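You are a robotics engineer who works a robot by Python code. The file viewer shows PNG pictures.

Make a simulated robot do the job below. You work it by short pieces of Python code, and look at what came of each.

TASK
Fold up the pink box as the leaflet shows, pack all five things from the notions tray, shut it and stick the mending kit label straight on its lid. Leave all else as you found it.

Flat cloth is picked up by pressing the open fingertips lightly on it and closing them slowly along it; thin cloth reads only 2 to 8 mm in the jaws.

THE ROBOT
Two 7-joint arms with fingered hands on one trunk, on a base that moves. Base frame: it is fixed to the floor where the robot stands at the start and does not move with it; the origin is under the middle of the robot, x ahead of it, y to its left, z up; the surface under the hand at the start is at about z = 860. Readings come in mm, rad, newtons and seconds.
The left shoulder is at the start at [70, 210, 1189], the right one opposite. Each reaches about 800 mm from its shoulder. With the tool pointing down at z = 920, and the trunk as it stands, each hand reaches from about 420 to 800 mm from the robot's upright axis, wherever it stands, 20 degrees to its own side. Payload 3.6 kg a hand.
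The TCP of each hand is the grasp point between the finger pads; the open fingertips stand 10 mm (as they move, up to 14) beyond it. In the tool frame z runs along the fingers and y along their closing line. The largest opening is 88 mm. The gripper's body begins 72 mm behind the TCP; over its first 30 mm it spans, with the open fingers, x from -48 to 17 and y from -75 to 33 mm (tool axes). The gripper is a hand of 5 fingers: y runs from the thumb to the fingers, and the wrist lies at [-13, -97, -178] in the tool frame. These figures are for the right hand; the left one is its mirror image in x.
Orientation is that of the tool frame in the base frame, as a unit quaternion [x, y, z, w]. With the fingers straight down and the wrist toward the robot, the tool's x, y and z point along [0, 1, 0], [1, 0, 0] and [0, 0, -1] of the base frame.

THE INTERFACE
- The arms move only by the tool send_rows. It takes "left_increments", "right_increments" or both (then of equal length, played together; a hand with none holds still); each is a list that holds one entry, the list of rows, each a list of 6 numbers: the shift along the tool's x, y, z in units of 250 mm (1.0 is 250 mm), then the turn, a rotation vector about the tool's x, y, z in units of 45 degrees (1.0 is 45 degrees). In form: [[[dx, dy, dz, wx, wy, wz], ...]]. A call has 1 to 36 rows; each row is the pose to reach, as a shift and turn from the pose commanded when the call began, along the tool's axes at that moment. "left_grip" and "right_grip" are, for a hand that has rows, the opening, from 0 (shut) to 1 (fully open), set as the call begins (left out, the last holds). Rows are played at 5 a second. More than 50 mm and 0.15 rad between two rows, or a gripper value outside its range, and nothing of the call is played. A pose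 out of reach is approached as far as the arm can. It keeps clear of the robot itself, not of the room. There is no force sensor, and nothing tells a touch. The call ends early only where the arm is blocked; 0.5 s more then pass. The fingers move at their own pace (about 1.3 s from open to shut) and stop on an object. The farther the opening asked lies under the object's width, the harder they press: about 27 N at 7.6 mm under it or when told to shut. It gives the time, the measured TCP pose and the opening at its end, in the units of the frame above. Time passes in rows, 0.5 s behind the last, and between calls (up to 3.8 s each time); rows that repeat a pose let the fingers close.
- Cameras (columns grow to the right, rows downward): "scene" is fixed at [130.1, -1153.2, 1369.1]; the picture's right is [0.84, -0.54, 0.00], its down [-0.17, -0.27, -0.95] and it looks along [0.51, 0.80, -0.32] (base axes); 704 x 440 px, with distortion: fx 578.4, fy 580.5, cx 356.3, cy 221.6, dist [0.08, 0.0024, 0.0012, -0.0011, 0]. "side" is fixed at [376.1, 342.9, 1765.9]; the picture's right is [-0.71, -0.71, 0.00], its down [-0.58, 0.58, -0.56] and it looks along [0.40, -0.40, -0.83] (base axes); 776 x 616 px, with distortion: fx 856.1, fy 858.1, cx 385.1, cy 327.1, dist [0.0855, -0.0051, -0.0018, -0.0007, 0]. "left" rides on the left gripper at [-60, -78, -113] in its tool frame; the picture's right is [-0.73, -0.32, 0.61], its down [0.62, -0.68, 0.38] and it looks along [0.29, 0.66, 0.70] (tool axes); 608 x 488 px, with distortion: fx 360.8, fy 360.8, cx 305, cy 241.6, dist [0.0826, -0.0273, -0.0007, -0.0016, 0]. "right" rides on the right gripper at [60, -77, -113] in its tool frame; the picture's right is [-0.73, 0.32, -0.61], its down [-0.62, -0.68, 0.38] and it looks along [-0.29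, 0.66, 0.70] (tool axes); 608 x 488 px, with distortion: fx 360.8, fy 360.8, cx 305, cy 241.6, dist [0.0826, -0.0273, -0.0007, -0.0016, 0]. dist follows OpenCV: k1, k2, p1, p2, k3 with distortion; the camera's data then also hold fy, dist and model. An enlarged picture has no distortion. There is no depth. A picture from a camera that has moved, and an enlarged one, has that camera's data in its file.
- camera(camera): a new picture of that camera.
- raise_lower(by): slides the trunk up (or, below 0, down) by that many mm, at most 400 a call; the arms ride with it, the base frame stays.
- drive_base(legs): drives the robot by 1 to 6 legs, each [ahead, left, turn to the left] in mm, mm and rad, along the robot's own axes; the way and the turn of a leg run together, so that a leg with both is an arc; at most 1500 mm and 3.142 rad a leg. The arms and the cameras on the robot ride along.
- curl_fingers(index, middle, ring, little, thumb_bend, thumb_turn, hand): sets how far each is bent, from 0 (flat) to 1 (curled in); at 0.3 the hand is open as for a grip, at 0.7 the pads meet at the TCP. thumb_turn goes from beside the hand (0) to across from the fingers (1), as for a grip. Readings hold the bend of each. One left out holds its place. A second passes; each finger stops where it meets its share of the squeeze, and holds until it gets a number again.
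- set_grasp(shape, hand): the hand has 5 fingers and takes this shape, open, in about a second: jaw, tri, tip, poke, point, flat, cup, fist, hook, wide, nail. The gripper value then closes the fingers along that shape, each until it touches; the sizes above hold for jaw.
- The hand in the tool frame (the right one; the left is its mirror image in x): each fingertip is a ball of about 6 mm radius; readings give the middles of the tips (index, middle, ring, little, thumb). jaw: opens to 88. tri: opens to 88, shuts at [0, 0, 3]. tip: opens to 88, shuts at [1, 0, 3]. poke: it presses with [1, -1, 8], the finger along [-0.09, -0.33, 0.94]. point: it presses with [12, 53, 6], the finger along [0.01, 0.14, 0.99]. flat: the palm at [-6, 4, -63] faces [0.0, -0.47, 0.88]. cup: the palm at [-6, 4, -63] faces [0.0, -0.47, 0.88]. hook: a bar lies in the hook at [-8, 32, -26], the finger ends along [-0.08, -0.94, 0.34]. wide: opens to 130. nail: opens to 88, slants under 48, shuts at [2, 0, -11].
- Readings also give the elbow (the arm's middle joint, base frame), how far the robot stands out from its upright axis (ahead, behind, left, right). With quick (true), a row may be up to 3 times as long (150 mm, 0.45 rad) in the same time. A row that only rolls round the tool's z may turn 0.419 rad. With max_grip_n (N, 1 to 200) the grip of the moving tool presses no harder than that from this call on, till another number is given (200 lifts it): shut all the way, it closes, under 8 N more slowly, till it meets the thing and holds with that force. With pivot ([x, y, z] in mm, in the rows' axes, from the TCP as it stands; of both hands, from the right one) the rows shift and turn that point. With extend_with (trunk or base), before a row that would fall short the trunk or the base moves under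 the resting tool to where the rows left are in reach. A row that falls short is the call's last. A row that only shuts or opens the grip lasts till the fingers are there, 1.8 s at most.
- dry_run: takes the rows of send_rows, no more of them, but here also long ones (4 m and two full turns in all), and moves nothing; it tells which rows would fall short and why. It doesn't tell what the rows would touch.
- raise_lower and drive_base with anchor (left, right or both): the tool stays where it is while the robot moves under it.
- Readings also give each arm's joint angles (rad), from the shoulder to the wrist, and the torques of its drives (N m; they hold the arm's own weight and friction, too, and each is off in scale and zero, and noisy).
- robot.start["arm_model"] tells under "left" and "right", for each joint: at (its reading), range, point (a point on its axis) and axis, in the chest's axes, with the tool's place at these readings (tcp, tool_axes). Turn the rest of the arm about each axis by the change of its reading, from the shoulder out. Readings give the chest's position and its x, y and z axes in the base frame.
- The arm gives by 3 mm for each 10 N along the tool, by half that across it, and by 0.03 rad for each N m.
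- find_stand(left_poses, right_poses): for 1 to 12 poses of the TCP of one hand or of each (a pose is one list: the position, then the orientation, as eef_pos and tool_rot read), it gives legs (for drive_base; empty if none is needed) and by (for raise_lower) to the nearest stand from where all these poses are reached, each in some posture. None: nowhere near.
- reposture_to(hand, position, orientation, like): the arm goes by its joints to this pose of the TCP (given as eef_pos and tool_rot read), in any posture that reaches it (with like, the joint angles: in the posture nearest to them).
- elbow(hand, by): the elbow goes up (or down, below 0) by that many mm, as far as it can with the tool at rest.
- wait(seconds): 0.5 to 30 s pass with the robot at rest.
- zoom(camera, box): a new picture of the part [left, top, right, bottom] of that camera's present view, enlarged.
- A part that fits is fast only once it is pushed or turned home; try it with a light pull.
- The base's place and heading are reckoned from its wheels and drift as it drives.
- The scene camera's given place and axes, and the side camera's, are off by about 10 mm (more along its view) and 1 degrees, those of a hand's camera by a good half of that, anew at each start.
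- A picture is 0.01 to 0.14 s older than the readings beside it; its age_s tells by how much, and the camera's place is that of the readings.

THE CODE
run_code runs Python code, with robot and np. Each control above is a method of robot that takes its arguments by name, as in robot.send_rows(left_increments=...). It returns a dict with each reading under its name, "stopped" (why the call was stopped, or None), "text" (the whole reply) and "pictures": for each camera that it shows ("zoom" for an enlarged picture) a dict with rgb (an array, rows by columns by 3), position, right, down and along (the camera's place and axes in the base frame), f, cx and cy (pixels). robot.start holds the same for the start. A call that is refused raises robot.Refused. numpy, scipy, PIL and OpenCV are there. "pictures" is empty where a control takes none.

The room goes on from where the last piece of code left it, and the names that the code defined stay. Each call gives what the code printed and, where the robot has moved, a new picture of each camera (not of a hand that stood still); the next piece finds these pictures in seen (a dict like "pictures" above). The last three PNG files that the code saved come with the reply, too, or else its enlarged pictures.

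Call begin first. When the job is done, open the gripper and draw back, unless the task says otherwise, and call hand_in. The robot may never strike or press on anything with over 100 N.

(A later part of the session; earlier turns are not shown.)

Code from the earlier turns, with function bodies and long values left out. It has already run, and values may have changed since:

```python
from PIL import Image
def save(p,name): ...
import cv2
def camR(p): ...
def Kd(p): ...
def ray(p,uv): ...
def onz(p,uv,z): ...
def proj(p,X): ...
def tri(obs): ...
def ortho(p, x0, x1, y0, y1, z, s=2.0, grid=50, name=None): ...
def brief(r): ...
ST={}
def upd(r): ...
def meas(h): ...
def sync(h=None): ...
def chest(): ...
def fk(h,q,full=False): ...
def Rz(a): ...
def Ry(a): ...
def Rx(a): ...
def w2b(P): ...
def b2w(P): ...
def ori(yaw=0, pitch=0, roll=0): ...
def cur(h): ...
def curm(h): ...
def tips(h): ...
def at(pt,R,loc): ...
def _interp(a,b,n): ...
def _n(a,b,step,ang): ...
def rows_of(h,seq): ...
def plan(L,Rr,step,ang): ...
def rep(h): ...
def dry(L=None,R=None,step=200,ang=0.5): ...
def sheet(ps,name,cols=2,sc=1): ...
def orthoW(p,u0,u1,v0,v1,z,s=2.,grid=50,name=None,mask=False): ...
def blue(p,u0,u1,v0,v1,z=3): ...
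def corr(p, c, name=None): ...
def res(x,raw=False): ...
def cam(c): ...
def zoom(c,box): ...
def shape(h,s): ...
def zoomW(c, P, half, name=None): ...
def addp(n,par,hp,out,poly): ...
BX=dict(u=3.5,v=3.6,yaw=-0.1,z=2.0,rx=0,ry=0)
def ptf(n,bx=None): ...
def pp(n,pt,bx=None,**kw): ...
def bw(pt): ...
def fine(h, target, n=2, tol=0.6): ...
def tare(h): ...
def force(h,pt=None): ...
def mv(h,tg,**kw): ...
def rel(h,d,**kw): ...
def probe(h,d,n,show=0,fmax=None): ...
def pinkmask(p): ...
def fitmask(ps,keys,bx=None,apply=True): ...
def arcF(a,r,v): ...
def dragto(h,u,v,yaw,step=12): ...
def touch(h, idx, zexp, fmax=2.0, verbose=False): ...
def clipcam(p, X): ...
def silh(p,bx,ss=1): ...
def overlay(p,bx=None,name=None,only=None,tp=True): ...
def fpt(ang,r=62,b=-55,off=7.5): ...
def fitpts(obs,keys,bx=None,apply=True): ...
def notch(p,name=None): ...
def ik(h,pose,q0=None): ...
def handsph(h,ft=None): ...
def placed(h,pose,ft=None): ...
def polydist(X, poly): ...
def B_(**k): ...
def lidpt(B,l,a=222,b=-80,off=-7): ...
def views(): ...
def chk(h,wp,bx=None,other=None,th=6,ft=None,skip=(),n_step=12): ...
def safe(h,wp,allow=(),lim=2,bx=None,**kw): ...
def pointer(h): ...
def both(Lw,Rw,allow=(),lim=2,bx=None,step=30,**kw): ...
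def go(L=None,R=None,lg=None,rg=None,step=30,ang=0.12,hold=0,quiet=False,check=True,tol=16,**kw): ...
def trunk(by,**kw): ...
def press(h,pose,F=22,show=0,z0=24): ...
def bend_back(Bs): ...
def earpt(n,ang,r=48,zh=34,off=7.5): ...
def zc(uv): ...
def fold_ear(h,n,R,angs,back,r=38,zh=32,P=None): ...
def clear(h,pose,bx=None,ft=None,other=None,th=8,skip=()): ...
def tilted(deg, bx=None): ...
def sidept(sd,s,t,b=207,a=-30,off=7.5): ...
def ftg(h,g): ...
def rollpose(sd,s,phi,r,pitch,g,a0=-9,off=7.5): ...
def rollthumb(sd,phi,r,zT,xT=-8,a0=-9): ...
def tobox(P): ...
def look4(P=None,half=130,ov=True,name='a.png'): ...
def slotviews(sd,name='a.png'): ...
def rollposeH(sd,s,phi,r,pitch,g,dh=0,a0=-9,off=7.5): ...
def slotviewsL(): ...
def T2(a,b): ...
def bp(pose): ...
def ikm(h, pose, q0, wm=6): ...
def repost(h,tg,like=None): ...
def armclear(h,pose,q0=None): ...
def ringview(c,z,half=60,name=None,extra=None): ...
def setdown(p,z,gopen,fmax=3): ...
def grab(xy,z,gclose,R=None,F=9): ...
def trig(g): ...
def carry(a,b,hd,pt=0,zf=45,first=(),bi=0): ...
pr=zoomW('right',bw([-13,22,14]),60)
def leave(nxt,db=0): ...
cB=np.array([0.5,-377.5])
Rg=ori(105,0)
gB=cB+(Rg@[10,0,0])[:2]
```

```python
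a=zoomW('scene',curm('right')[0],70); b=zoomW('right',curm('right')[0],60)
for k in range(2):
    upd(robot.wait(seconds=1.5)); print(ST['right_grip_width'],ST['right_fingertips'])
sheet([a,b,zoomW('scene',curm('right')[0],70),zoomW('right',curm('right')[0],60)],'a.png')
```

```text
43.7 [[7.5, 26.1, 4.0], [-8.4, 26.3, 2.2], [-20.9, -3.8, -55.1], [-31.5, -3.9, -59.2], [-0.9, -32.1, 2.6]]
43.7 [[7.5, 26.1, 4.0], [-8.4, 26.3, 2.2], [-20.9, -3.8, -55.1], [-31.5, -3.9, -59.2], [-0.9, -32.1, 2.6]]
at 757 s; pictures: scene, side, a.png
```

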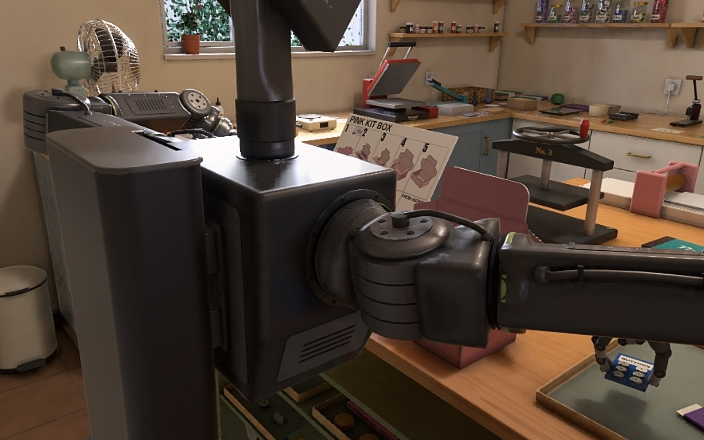

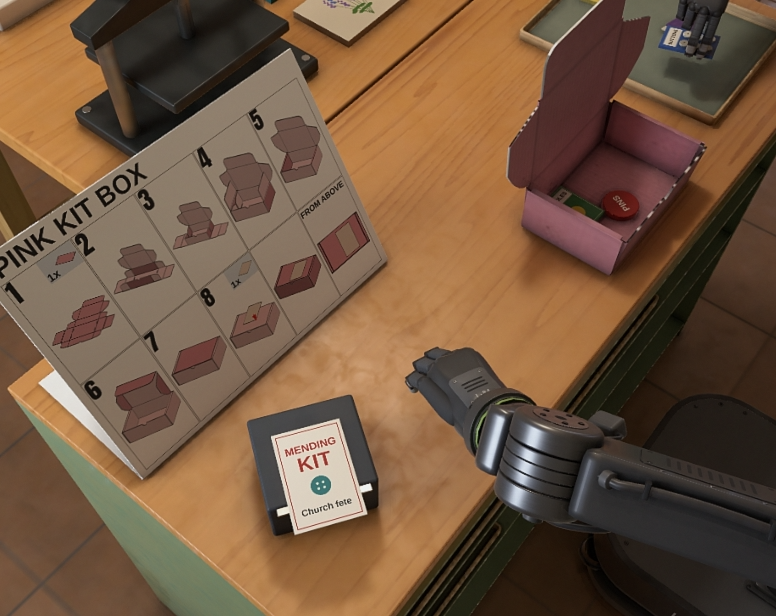

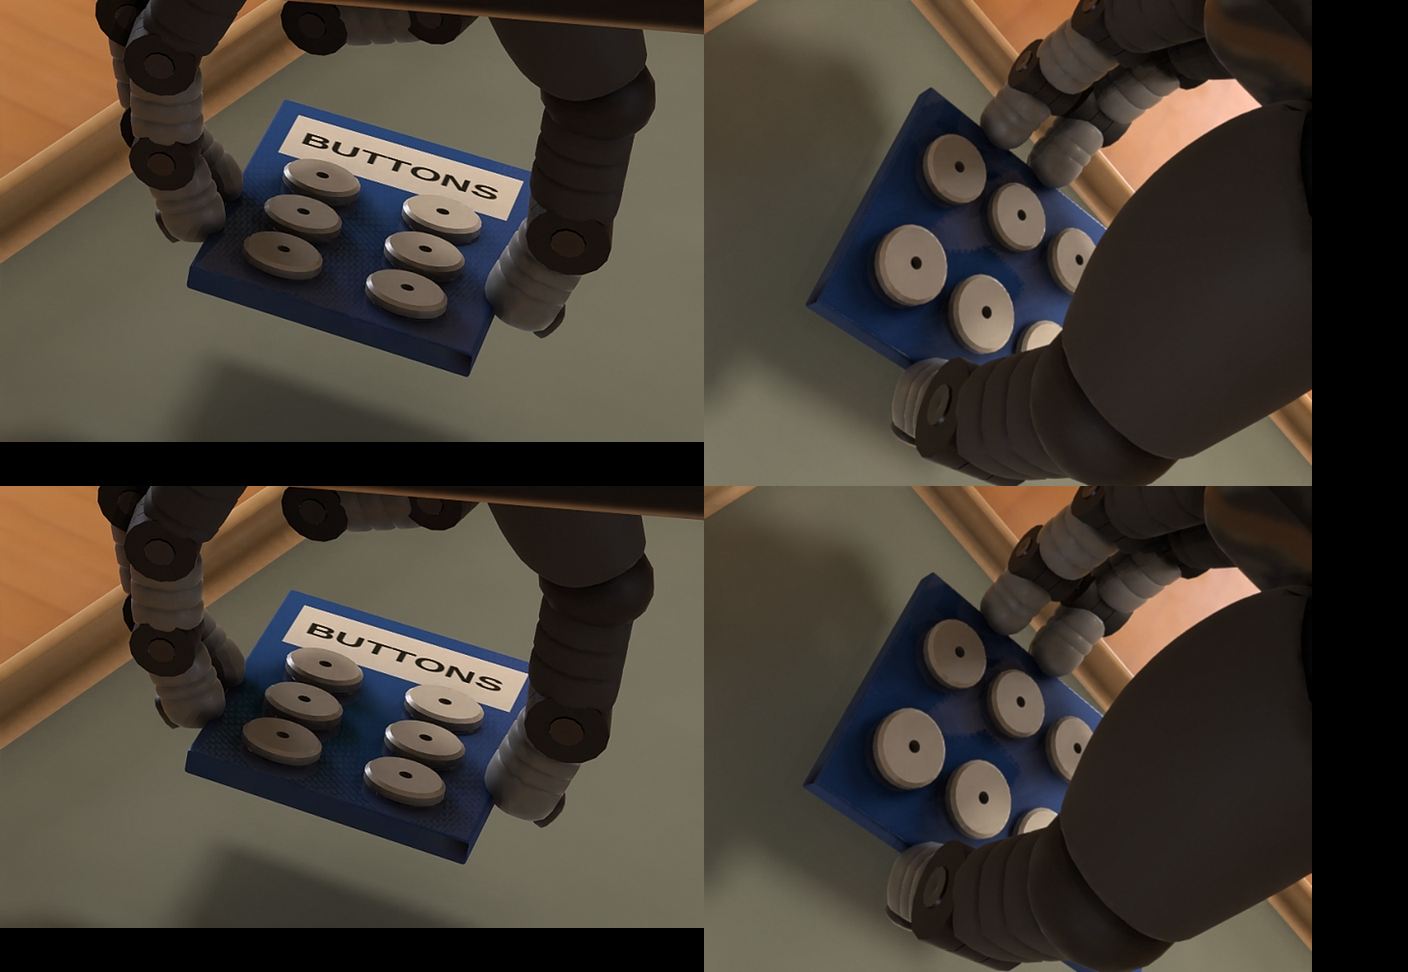

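```python
rel('right',[0,0,-38],step=8,hold=1,quiet=True)
b=zoomW('right',curm('right')[0],60)
for k in range(3):
    upd(robot.wait(seconds=3)); print(ST['right_grip_width'],ST['right_fingertips'])
c=zoomW('right',curm('right')[0],60)
d=np.abs(b['rgb'].astype(int)-c['rgb'].astype(int)).clip(0,63).astype(np.uint8)*4
sheet([b,c,d,zoomW('scene',curm('right')[0],70)],'a.png')
```

```text
43.6 [[7.4, 26.1, 3.7], [-7.0, 26.2, 2.3], [-20.9, -3.8, -55.1], [-31.5, -3.9, -59.2], [-0.9, -32.1, 2.6]]
43.6 [[7.4, 26.1, 3.7], [-7.0, 26.2, 2.3], [-20.9, -3.8, -55.1], [-31.5, -3.9, -59.2], [-0.9, -32.1, 2.6]]
43.6 [[7.4, 26.1, 3.7], [-7.0, 26.2, 2.3], [-20.9, -3.8, -55.1], [-31.5, -3.9, -59.2], [-0.9, -32.1, 2.6]]
at 767 s; pictures: scene, right, side, a.png
```

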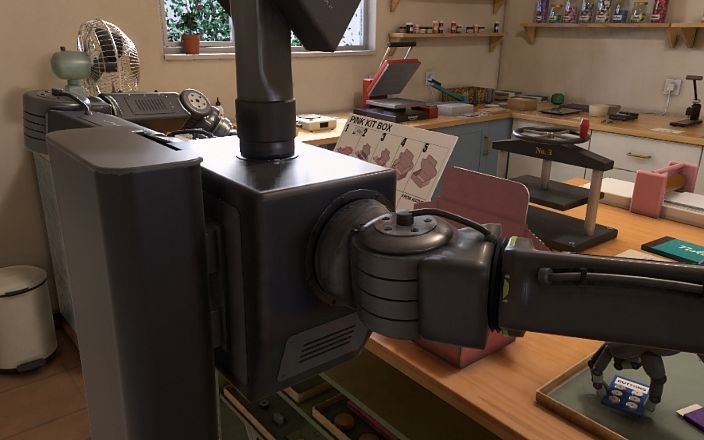

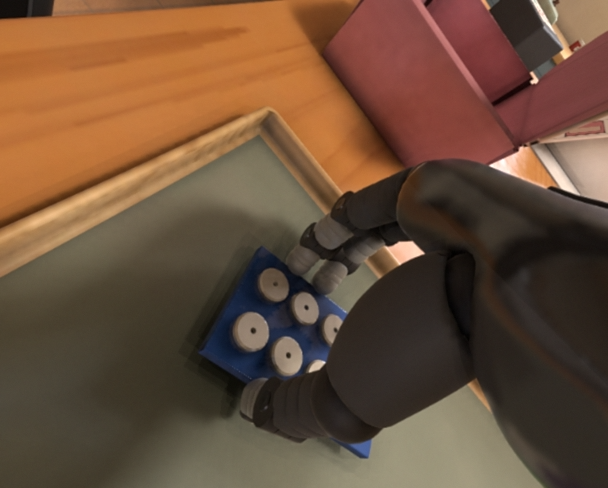

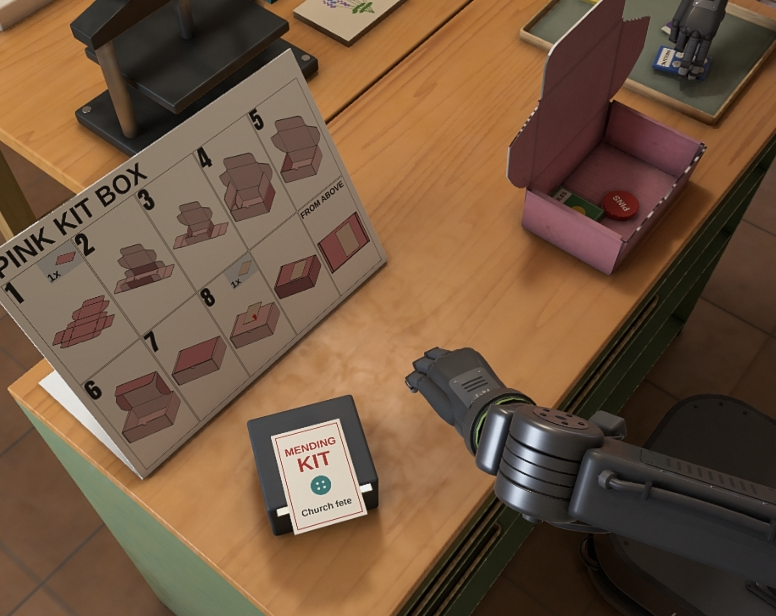

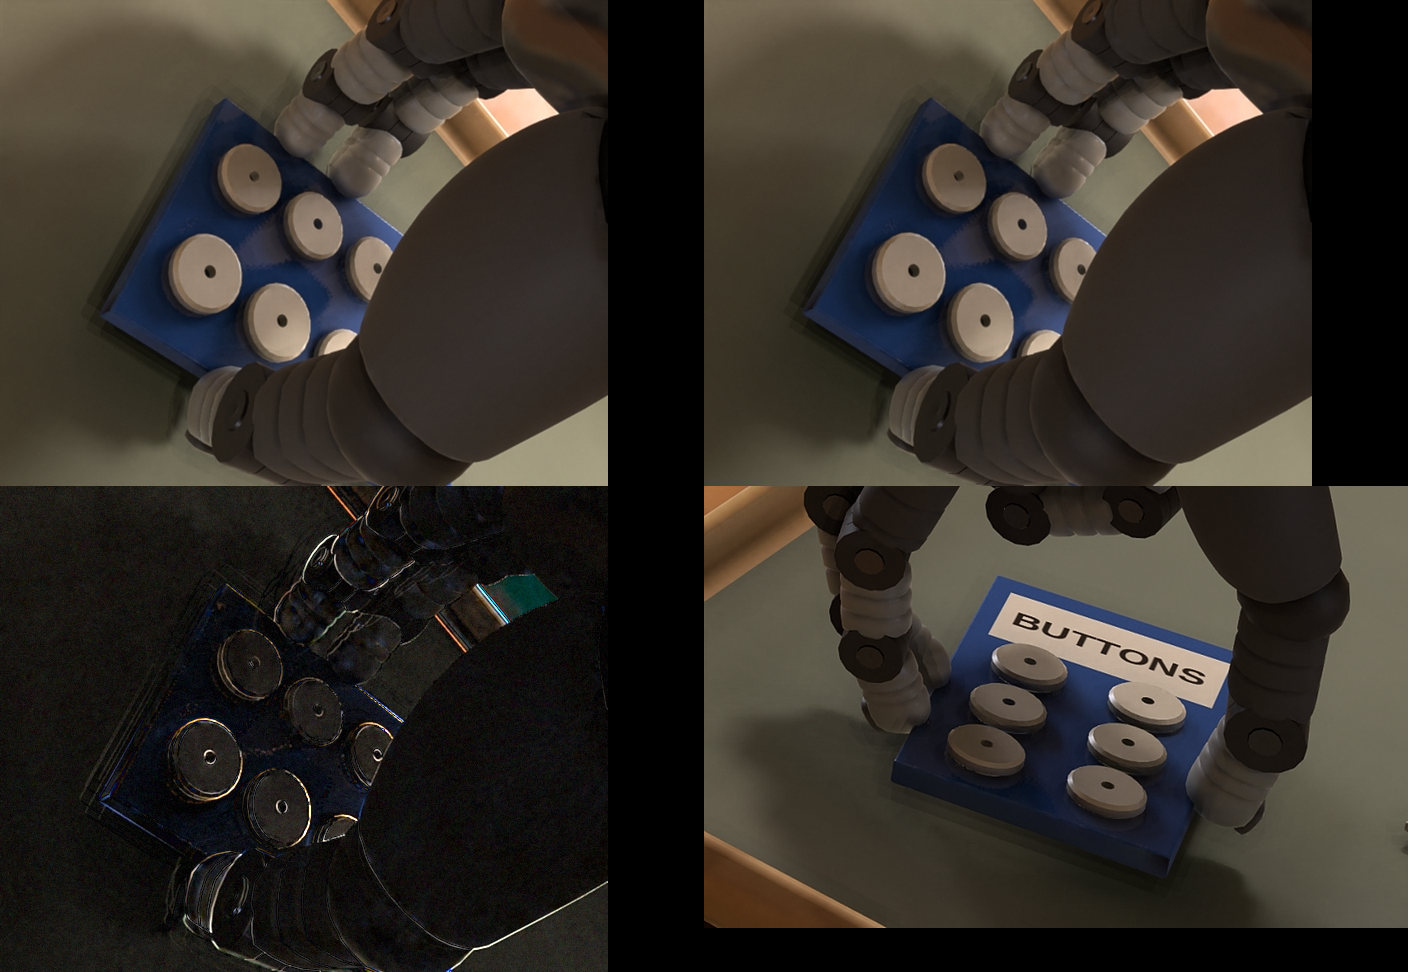

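```python
P,R=cur('right')
Rp=ori(BX['yaw']+86,-9); p=bw([7,-50.5,0]); pi_=bw([3,-44,0])
w=[(P+[0,0,45],R),(np.r_[-55,-300,108],ori(88,0)),(np.r_[-68,-200,110],ori(84,-4)),(np.r_[pi_[:2]-[5,0],108],Rp),(np.r_[pi_[:2],60],Rp),(np.r_[p[:2],36],Rp)]
print(chk('right',w,th=12))
safe('right',w,step=16,ang=0.06,hold=1,allow=('tray',)); fine('right',w[-1])
pr=zoomW('right',bw([-13,-26,14]),70)
sheet([zoomW('side',bw([0,0,10]),110),pr],'a.png')
```

```text
{'idx-tray': (-0.0, 0), 'mid-tray': (1.0, 0), 'thumb-tray': (1.0, 0), 'thumb-iR': (11.0, 37)}
right P [ -38.4 -122.8   36.1] err [2.9 1.1 0.1] rerr [-0.2  0.1 -0.1] w 43.6 q [1.87, 0.39, -2.15, 1.86, 1.86, -0.58, -0.26] elb [-113.1 -437.8  364.6]
at 775 s; pictures: scene, right, side, a.png
```

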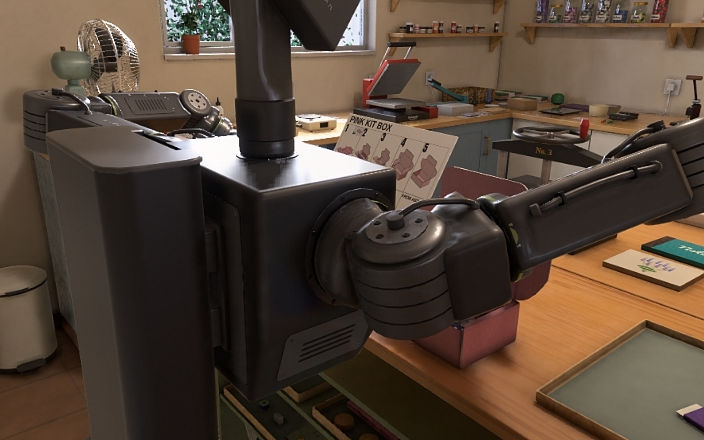

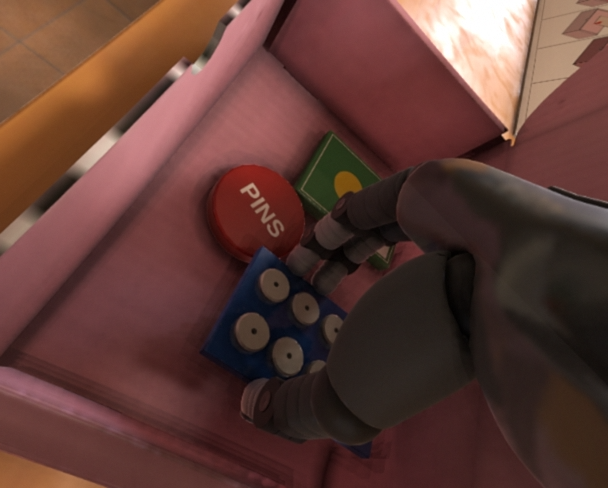

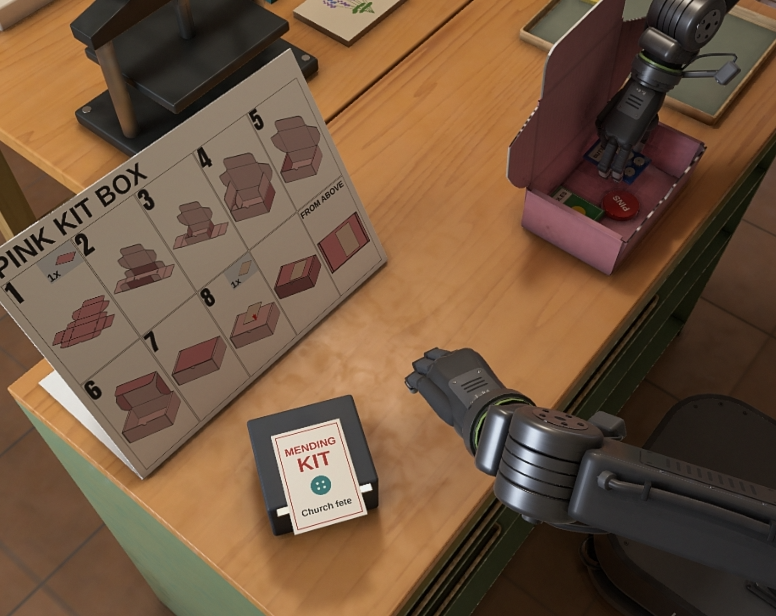

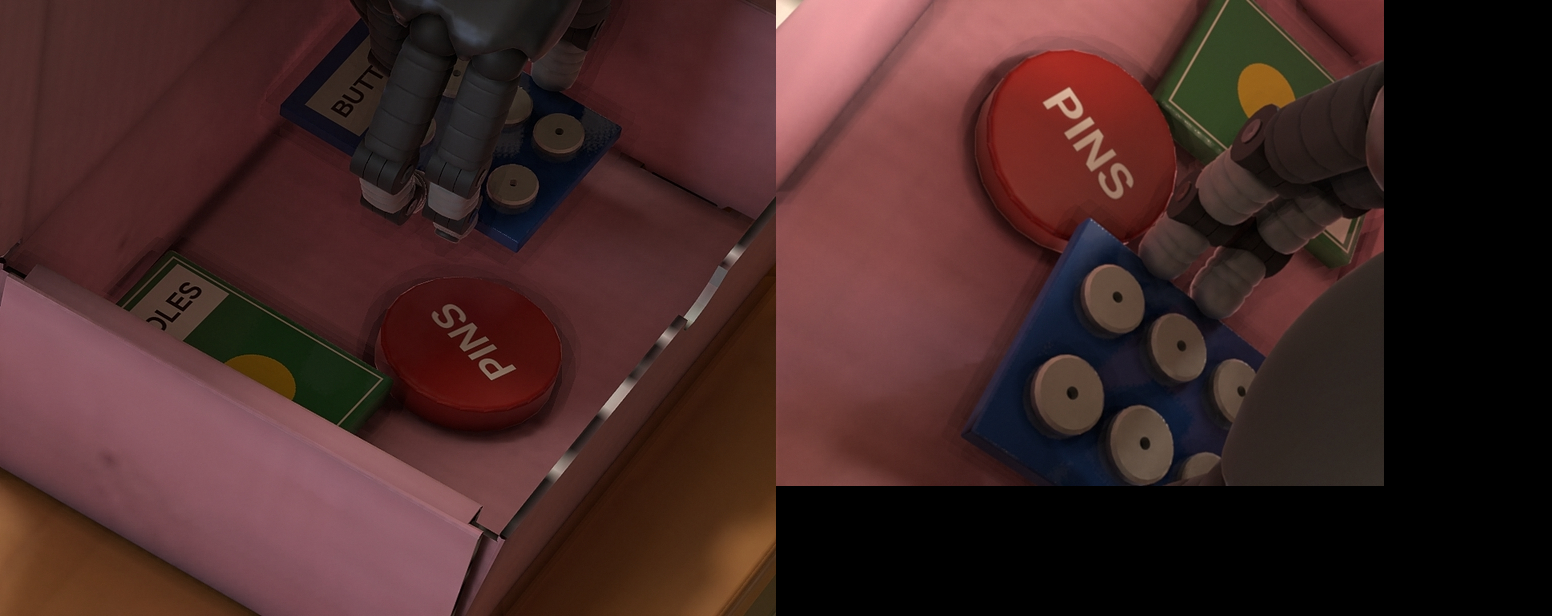

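```python
setdown(bw([9,-50.5,0]),18,0.6)
cT=np.array([43,-472.5]); Rg=ori(-14,0)
leave([(np.r_[20,-440,100],ori(10,0)),(np.r_[cT,70],Rg),(np.r_[cT,32],Rg)],db=5)
mv('right',cur('right'),rg=0.66,hold=2,quiet=True); fine('right',(np.r_[cT,32],Rg))
sheet([ringview(cT,10),zoomW('side',bw([0,0,10]),130)],'a.png'); print(tips('right')[[0,1,4]])
```

```text
down at [ -40.9 -123.1   16.8] [-0.2  1.1  0.4]
right P [  42.  -472.9   28. ] err [-1.  -0.4 -4. ] rerr [ 0.2 -0.1 -0. ] w 53.2 q [1.83, 1.23, -2.18, 1.98, 0.83, -0.93, 1.32] elb [-274.5 -623.3  308.7]
[[  78.3 -474.2   30.7]
 [  74.1 -487.1   30.7]
 [   8.4 -462.3   30.4]]
at 789 s; pictures: scene, right, side, a.png
```

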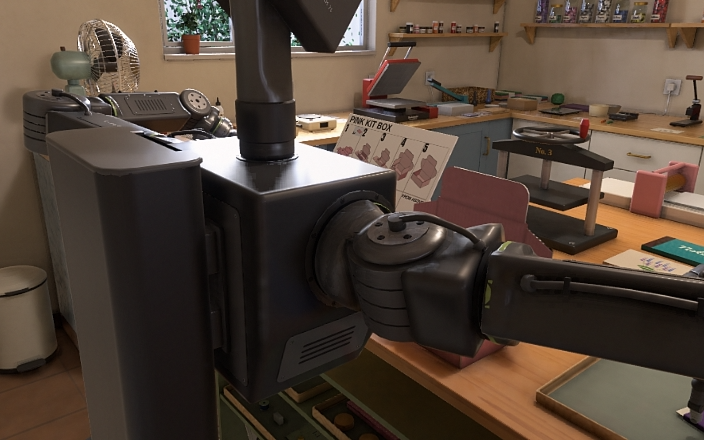

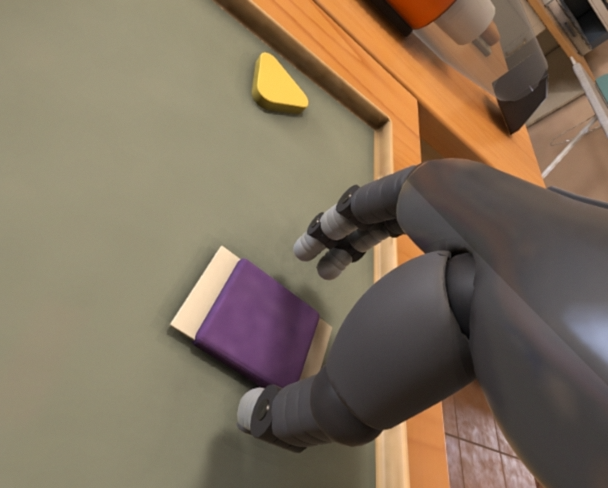

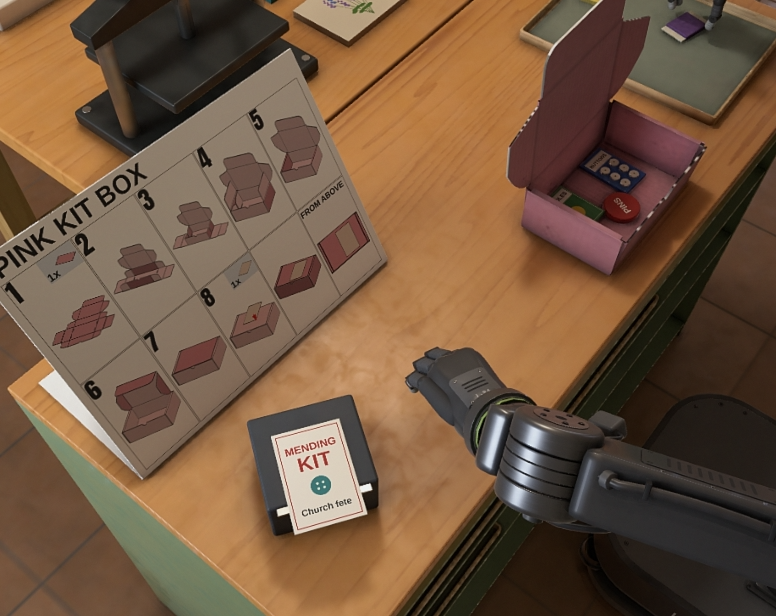

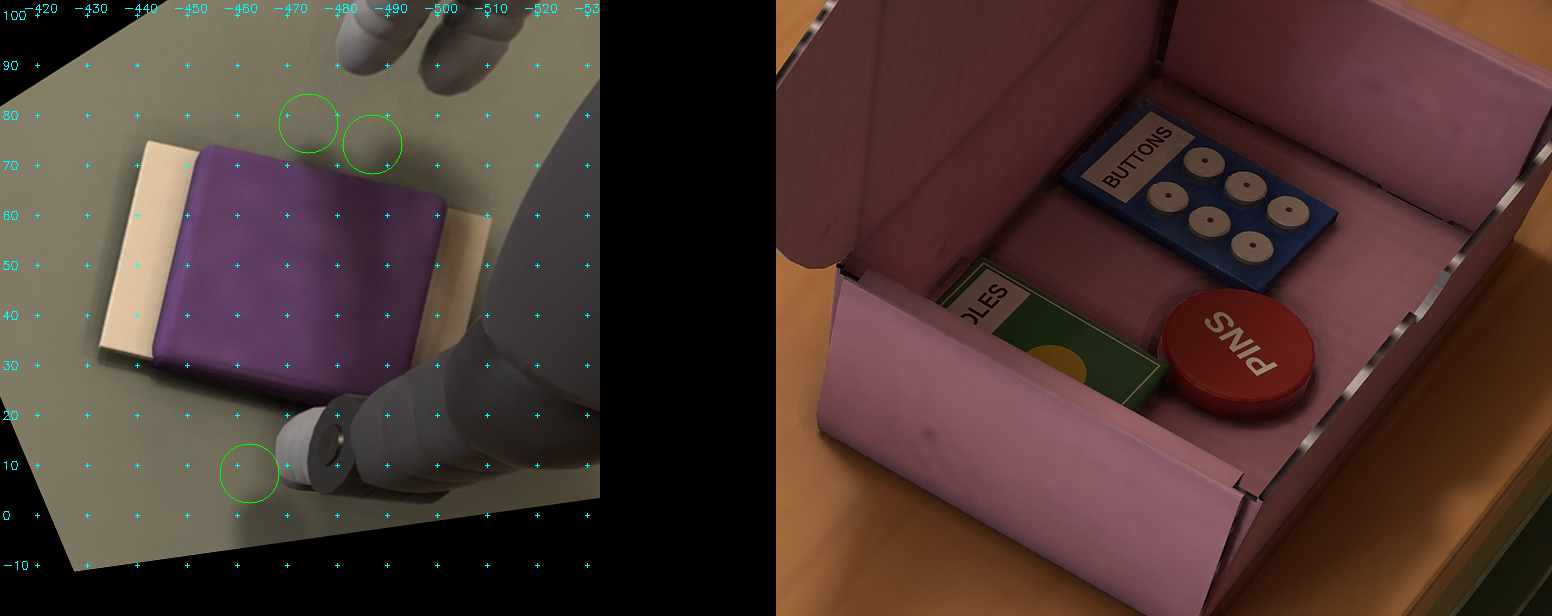

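```python
grab(np.array([46.9,-467.5]),12.3,0.28,R=ori(-12.6,0))
upd(robot.wait(seconds=1.5)); print(ST['right_grip_width'])
```

```text
touch [ 0.5 -1.3  6.8]
[[81.8, -467.1, 10.9], [78.1, -480.1, 11.2], [10.1, -457.8, 11.5]] [ 0.5 -1.3  6.8]
right P [  45.5 -464.9   13.2] err [1.1 0.5 1.8] rerr [ 0.1 -0.2  0.1] w 38.2 q [1.78, 1.21, -2.17, 1.97, 0.8, -0.9, 1.34] elb [-267.  -618.6  304.1]
[[7.2, 21.4, 2.3], [-7.9, 22.6, 2.9], [-21.2, -5.8, -50.5], [-30.5, -6.2, -55.6], [0.2, -29.5, 1.9]]
right P [  45.1 -466.3   60. ] err [ 0.6 -0.8 -1.4] rerr [ 0.2 -0.   0.1] w 37.6 q [1.88, 1.25, -2.11, 2.01, 0.93, -1.0, 1.22] elb [-281.6 -624.9  317. ]
37.1
at 798 s; pictures: scene, right, side
```

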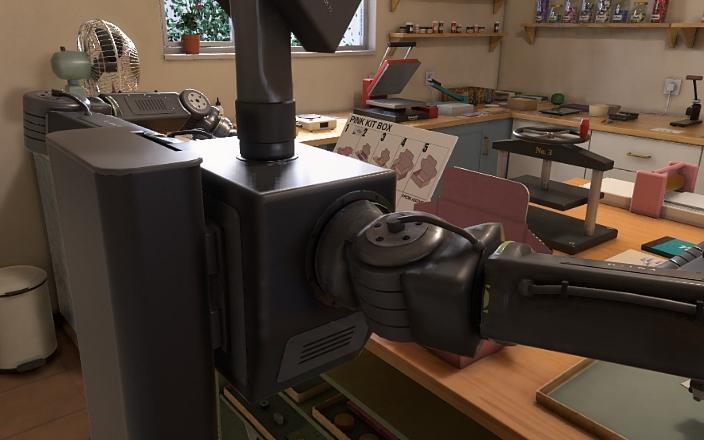

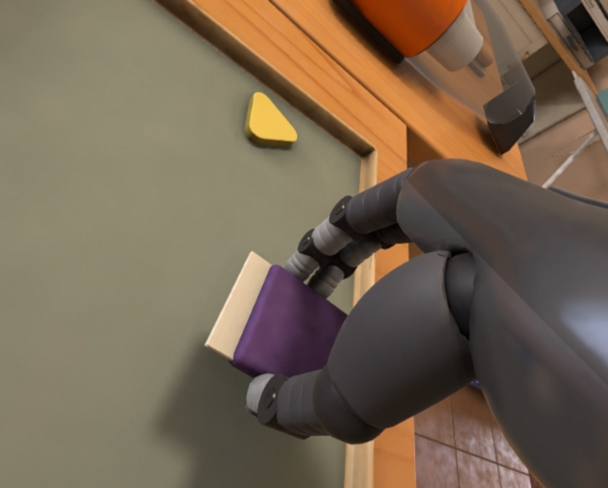

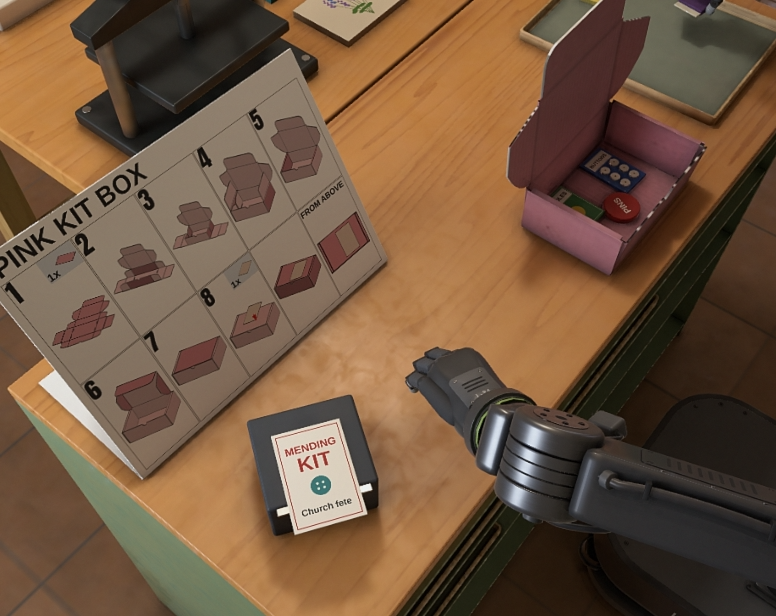

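```python
carry(16,49,86,pt=2,zf=40,first=[(np.r_[20,-430,105],ori(15,0))],bi=-6)
a_=[zoomW('side',bw([0,0,10]),110),cam('right')]
print(ST['right_grip_width'])
setdown(bw([16,49,0]),22.8,0.54)
cC=np.array([204.5,-446.5]); Rg=ori(-24.5,0)
leave([(np.r_[110,-420,100],ori(0,0)),(np.r_[cC-[8,-4],70],Rg),(np.r_[cC-[8,-4],34],Rg)],db=-4)
mv('right',cur('right'),rg=0.58,hold=2,quiet=True); fine('right',(np.r_[cC-[8,-4],34],Rg))
sheet(a_+[ringview(cC,10.5),zoomW('side',bw([0,0,10]),130)],'a.png'); print(tips('right')[[0,1,4]])
```

```text
{'mid-eBL': (4.0, 50), 'mid-tL': (5.0, 50), 'mid-iL': (4.0, 50), 'mid-sL': (11.0, 50)}
right P [-30.4 -25.5  37.8] err [ 3.3 -1.2 -2.2] rerr [-0.4 -0.  -0.2] w 36.4 q [1.67, 0.26, -1.95, 1.7, 1.74, -0.54, -0.18] elb [ -95.5 -392.7  313.1]
36.4
down at [-32.8 -25.5  22.3] [-0.1 -0.8  0.9]
right P [ 197.2 -444.4   32.7] err [ 0.7 -1.9 -1.3] rerr [-0.1  0.4  0.1] w 49.3 q [1.72, 0.7, -2.12, 1.27, 1.16, -0.87, 1.28] elb [-147.6 -518.6  315.7]
[[ 228.4 -448.5   29.6]
 [ 222.1 -461.7   31.2]
 [ 167.7 -429.3   31. ]]
at 821 s; pictures: scene, right, side, a.png
```

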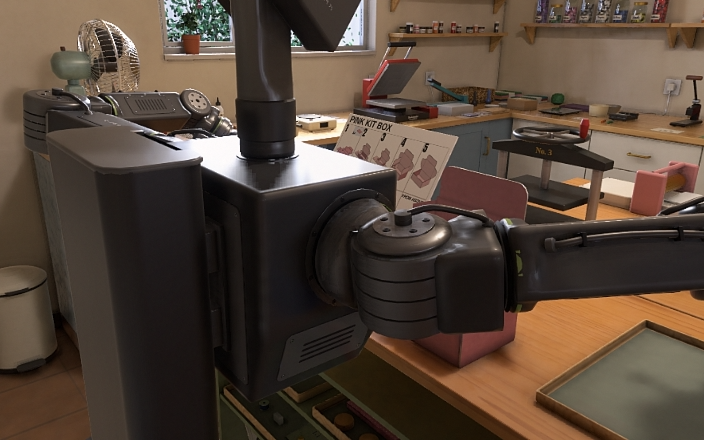

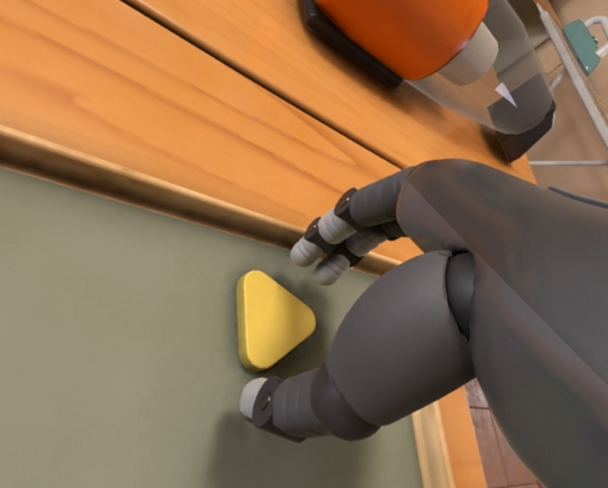

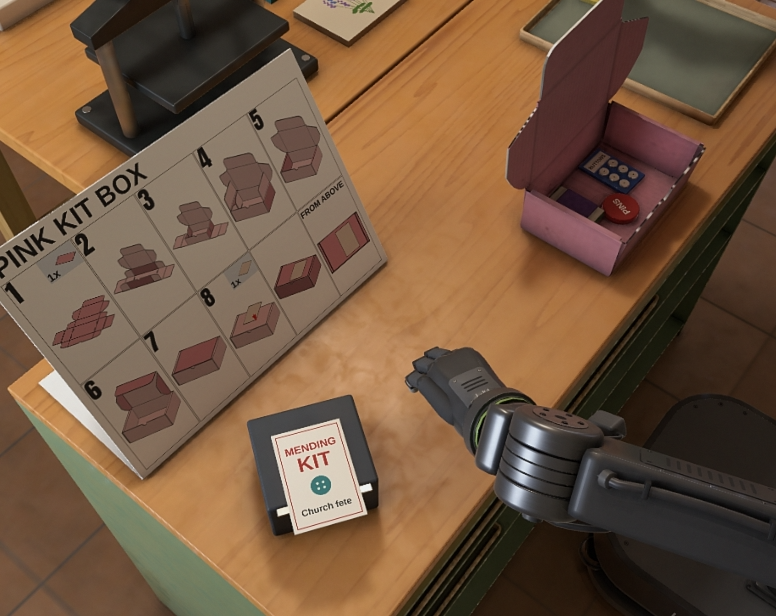

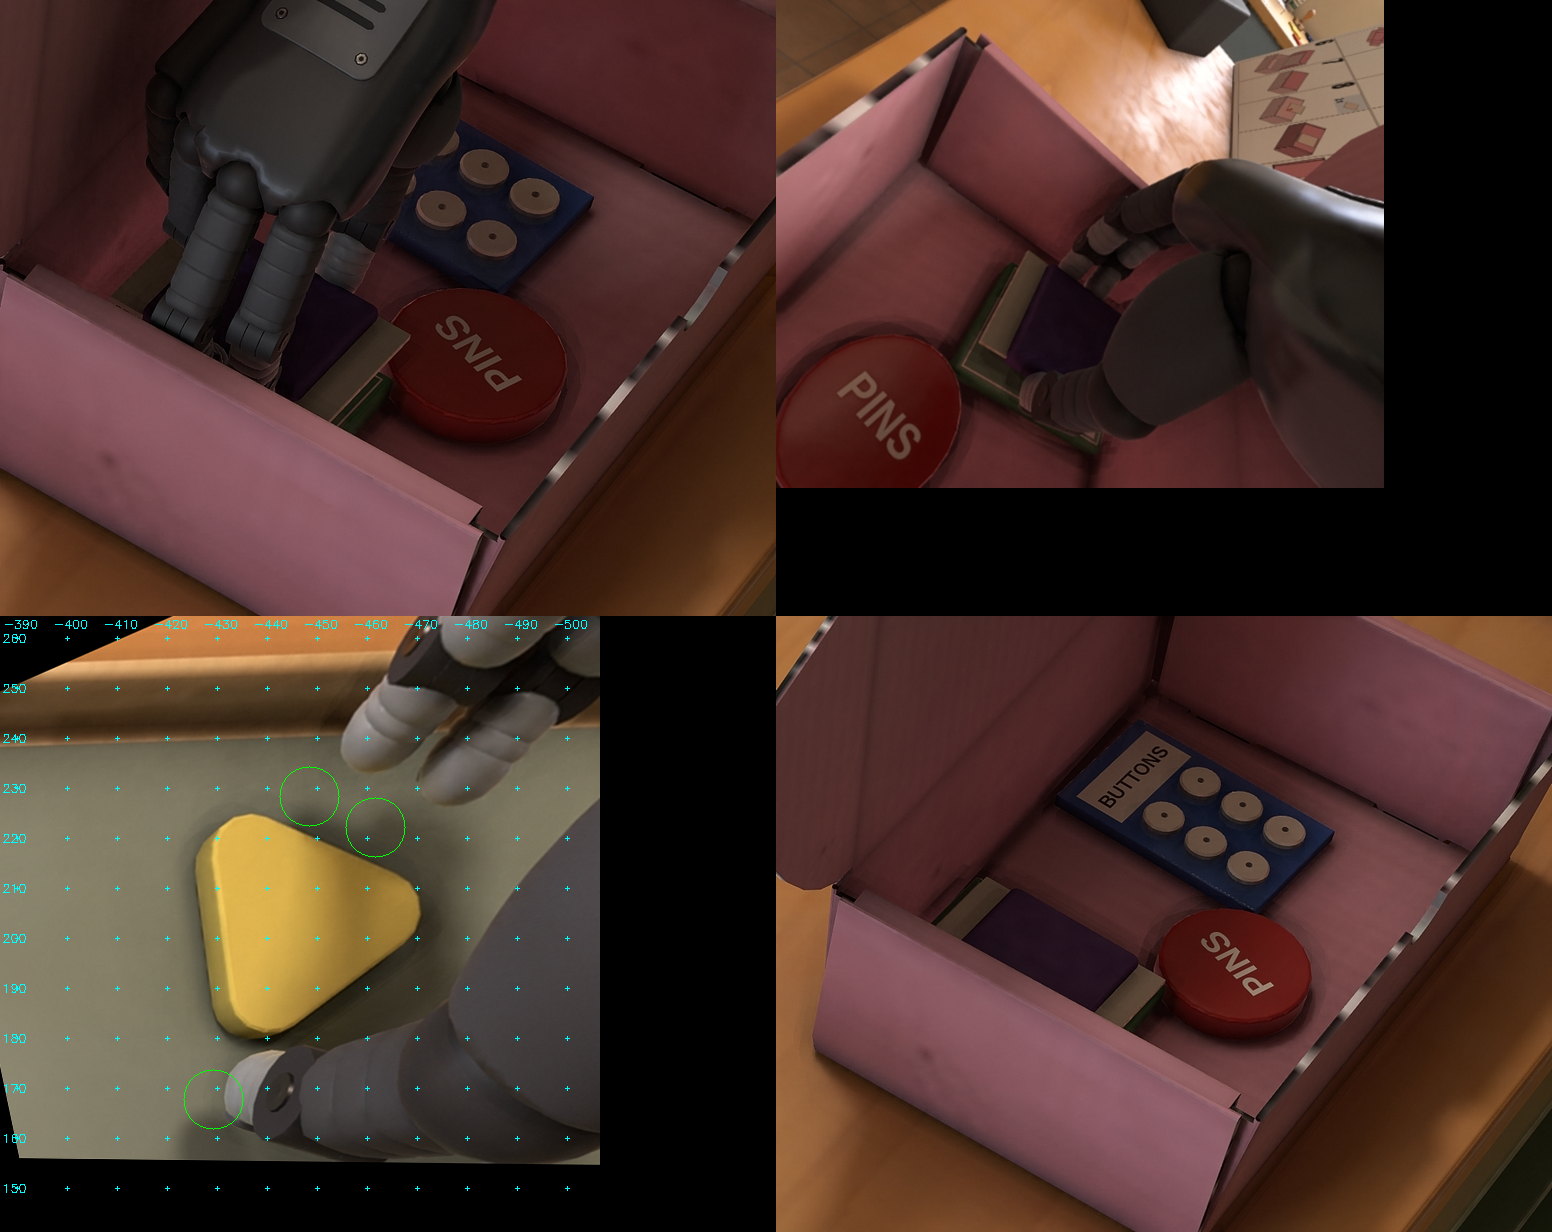

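```python
xy=curm('right')[0][:2]+(Rg@[-1,3.3,0])[:2]
mv('right',cur('right'),rg=0.54,hold=2,quiet=True)
grab(xy,12.3,0.2,F=7)
upd(robot.wait(seconds=1.5)); print(ST['right_grip_width'],ST['right_fingertips'])
sheet([zoomW('right',curm('right')[0],50),zoomW('side',bw([0,0,10]),130)],'a.png')
```

```text
touch [2.5 1.5 5.2]
[[229.9, -450.4, 9.9], [224.6, -462.0, 10.3], [172.7, -431.6, 11.0]] [2.5 1.5 5.2]
right P [ 198.8 -444.8   14.2] err [ 0.1 -2.   2.5] rerr [ 0.1 -0.1 -0.3] w 32.9 q [1.66, 0.68, -2.11, 1.23, 1.12, -0.85, 1.31] elb [-146.2 -516.3  301.7]
[[7.6, 20.2, 3.2], [-7.5, 20.7, 3.1], [-21.0, -6.3, -53.2], [-30.1, -5.7, -57.9], [0.6, -26.5, 2.0]]
right P [ 199.  -445.4   62.1] err [ 0.3 -2.6  0.4] rerr [-0.3 -0.  -0.4] w 32.1 q [1.74, 0.72, -2.07, 1.29, 1.16, -0.92, 1.25] elb [-151.2 -524.1  327.7]
32.1 [[6.5, 18.7, 4.5], [-8.4, 21.1, 3.4], [-21.0, -4.6, -53.7], [-31.0, -5.0, -57.8], [0.6, -26.5, 2.0]]
at 832 s; pictures: scene, right, side, a.png
```

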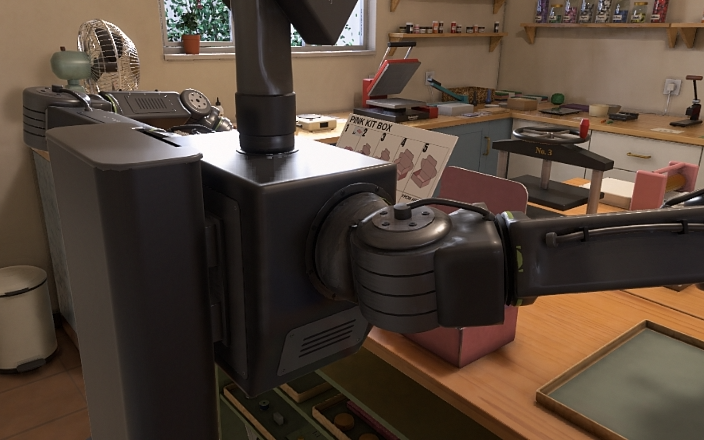

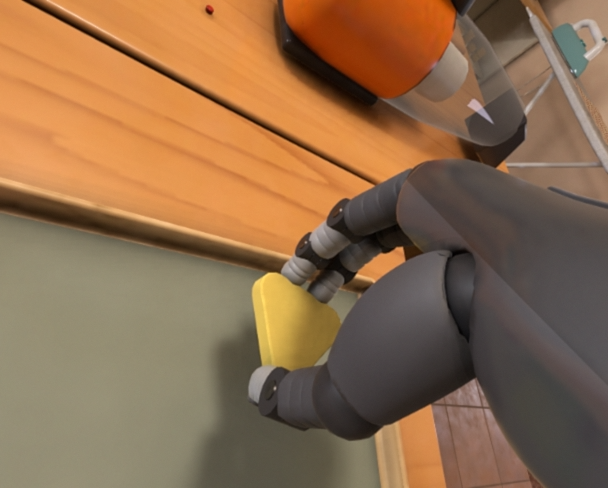

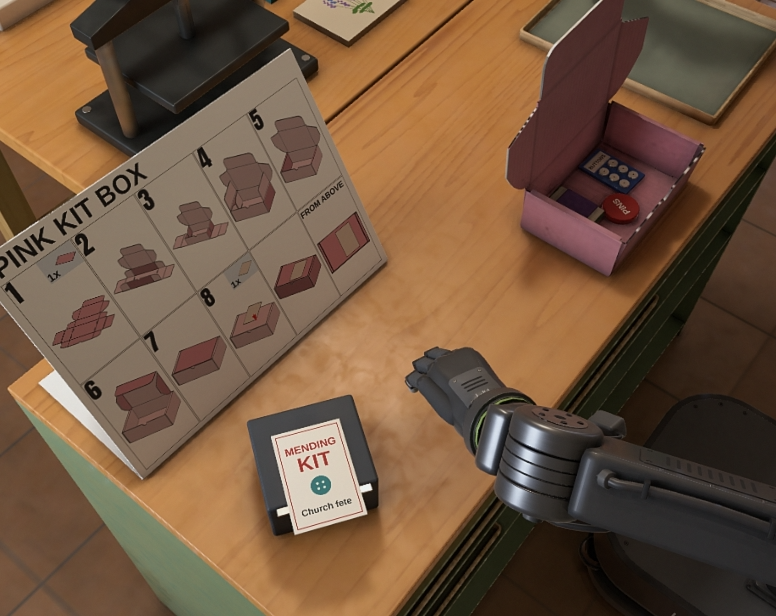

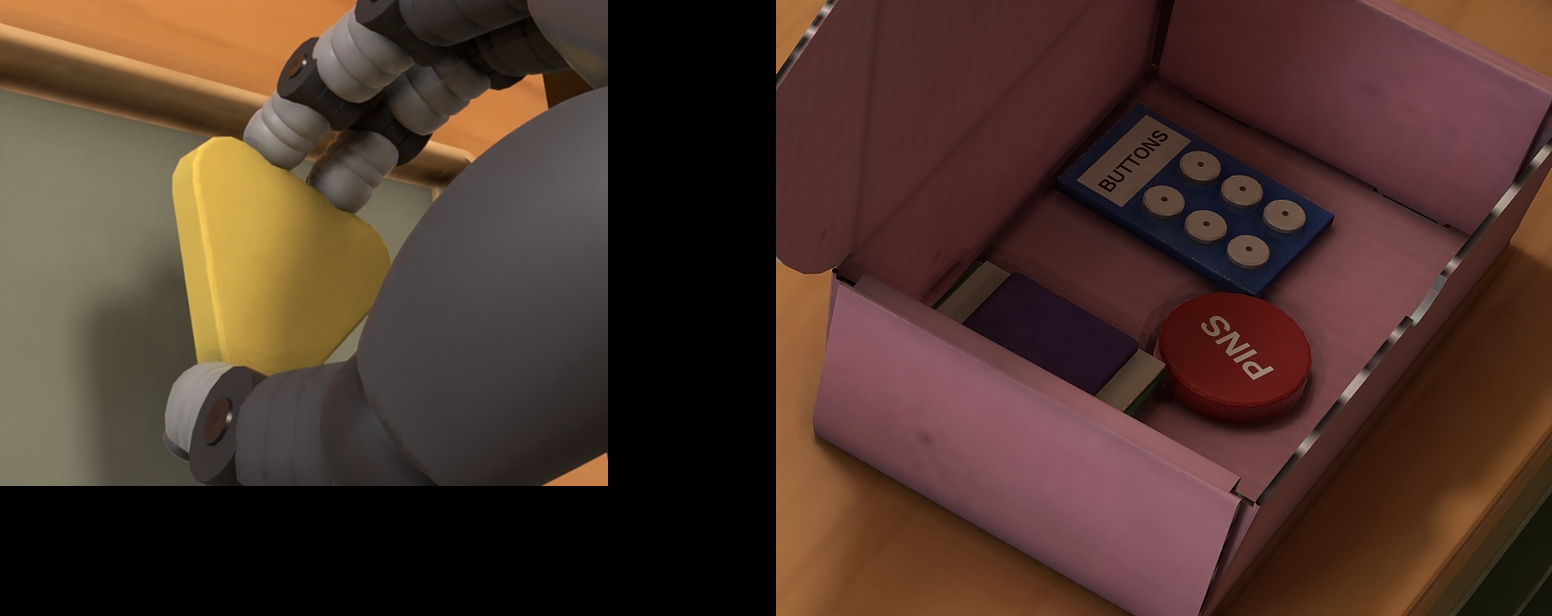

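```python
ps=views(); fitmask(ps,['u','v','yaw','B','lid'])
p=zoomW('side',bw([0,0,10]),130)
def boxortho(p,z,s=4,name=None,A=80,Bb=115):
    H=int(2*A*s);Wd=int(2*Bb*s); U,V=np.meshgrid(A-np.arange(H)/s,Bb-np.arange(Wd)/s,indexing='ij')
    X=np.c_[U.ravel(),V.ravel(),np.zeros(U.size)]@Rz(BX['yaw']).T+[BX['u'],BX['v'],z]
    uv=proj(p,w2b(X)).reshape(H,Wd,2).astype(np.float32); im=cv2.remap(np.ascontiguousarray(p['rgb']),uv[...,0],uv[...,1],cv2.INTER_CUBIC)
    for x in range(-int(A//10*10),int(A),10):
        cv2.putText(im,str(x),(2,int((A-x)*s)+4),0,0.35,(0,255,255),1)
        for y in range(-int(Bb//10*10),int(Bb),10): cv2.drawMarker(im,(int((Bb-y)*s),int((A-x)*s)),(0,255,255),cv2.MARKER_CROSS,3,1)
    for y in range(-int(Bb//10*10),int(Bb),10): cv2.putText(im,str(y),(int((Bb-y)*s)-10,10),0,0.35,(0,255,255),1)
    if name: Image.fromarray(im).save(name)
    return im
im=boxortho(p,10); Image.fromarray(np.clip(im*1.6,0,255).astype(np.uint8)).save('a.png')
for a,b,hd,pt in ((33,-4,15,8),(30,-4,25,6),(30,-4,30,0),(28,-4,30,4)):
    w=(np.r_[bw([a,b,0])[:2],14+abs(pt)*.5],ori(BX['yaw']+hd,pt)); print(a,b,hd,pt,[c for c in clear('right',w,ft=trig(.46),th=12,skip=('base',)) if 'table' not in c],tobox(w[0]+trig(.46)[[0,1,4]]@w[1].T).round(0).tolist(),dry(R=[(np.r_[-55,-350,115],ori(62,0)),(w[0]+[-40,-20,95],ori(50,5)),(w[0]+[-10,0,90],w[1]),w]).split('\n')[0])
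```

```text
{'u': -50.3, 'v': -70.5, 'yaw': 1.3, 'B': 84.9, 'lid': 0.8} cost 30624 -> 30086
33 -4 15 8 ['idx-B 2', 'mid-B -8', 'ring-B 10', 'idx-lid 10', 'mid-lid 3'] [[56.0, 9.0, 19.0], [61.0, -5.0, 19.0], [7.0, -11.0, 12.0]] every row is in reach
30 -4 25 6 ['idx-B 7', 'mid-B -6', 'ring-B 10', 'lit-B 9', 'mid-lid 6', 'ring-lid 12', 'lit-lid 10'] [[51.0, 13.0, 17.0], [58.0, 0.0, 17.0], [6.0, -15.0, 12.0]] every row is in reach
30 -4 30 0 ['idx-B 5', 'mid-B -9', 'ring-B 5', 'lit-B 3', 'palm-B 8', 'mid-lid 5', 'ring-lid 6', 'lit-lid 3', 'palm-lid 3'] [[49.0, 15.0, 11.0], [57.0, 3.0, 11.0], [7.0, -17.0, 12.0]] every row is in reach
28 -4 30 4 ['idx-B 9', 'mid-B -4', 'ring-B 9', 'lit-B 8', 'mid-lid 7', 'ring-lid 11', 'lit-lid 9', 'palm-lid 10'] [[47.0, 15.0, 15.0], [55.0, 3.0, 15.0], [5.0, -17.0, 12.0]] every row is in reach
at 832 s; pictures: scene, side, a.png
```

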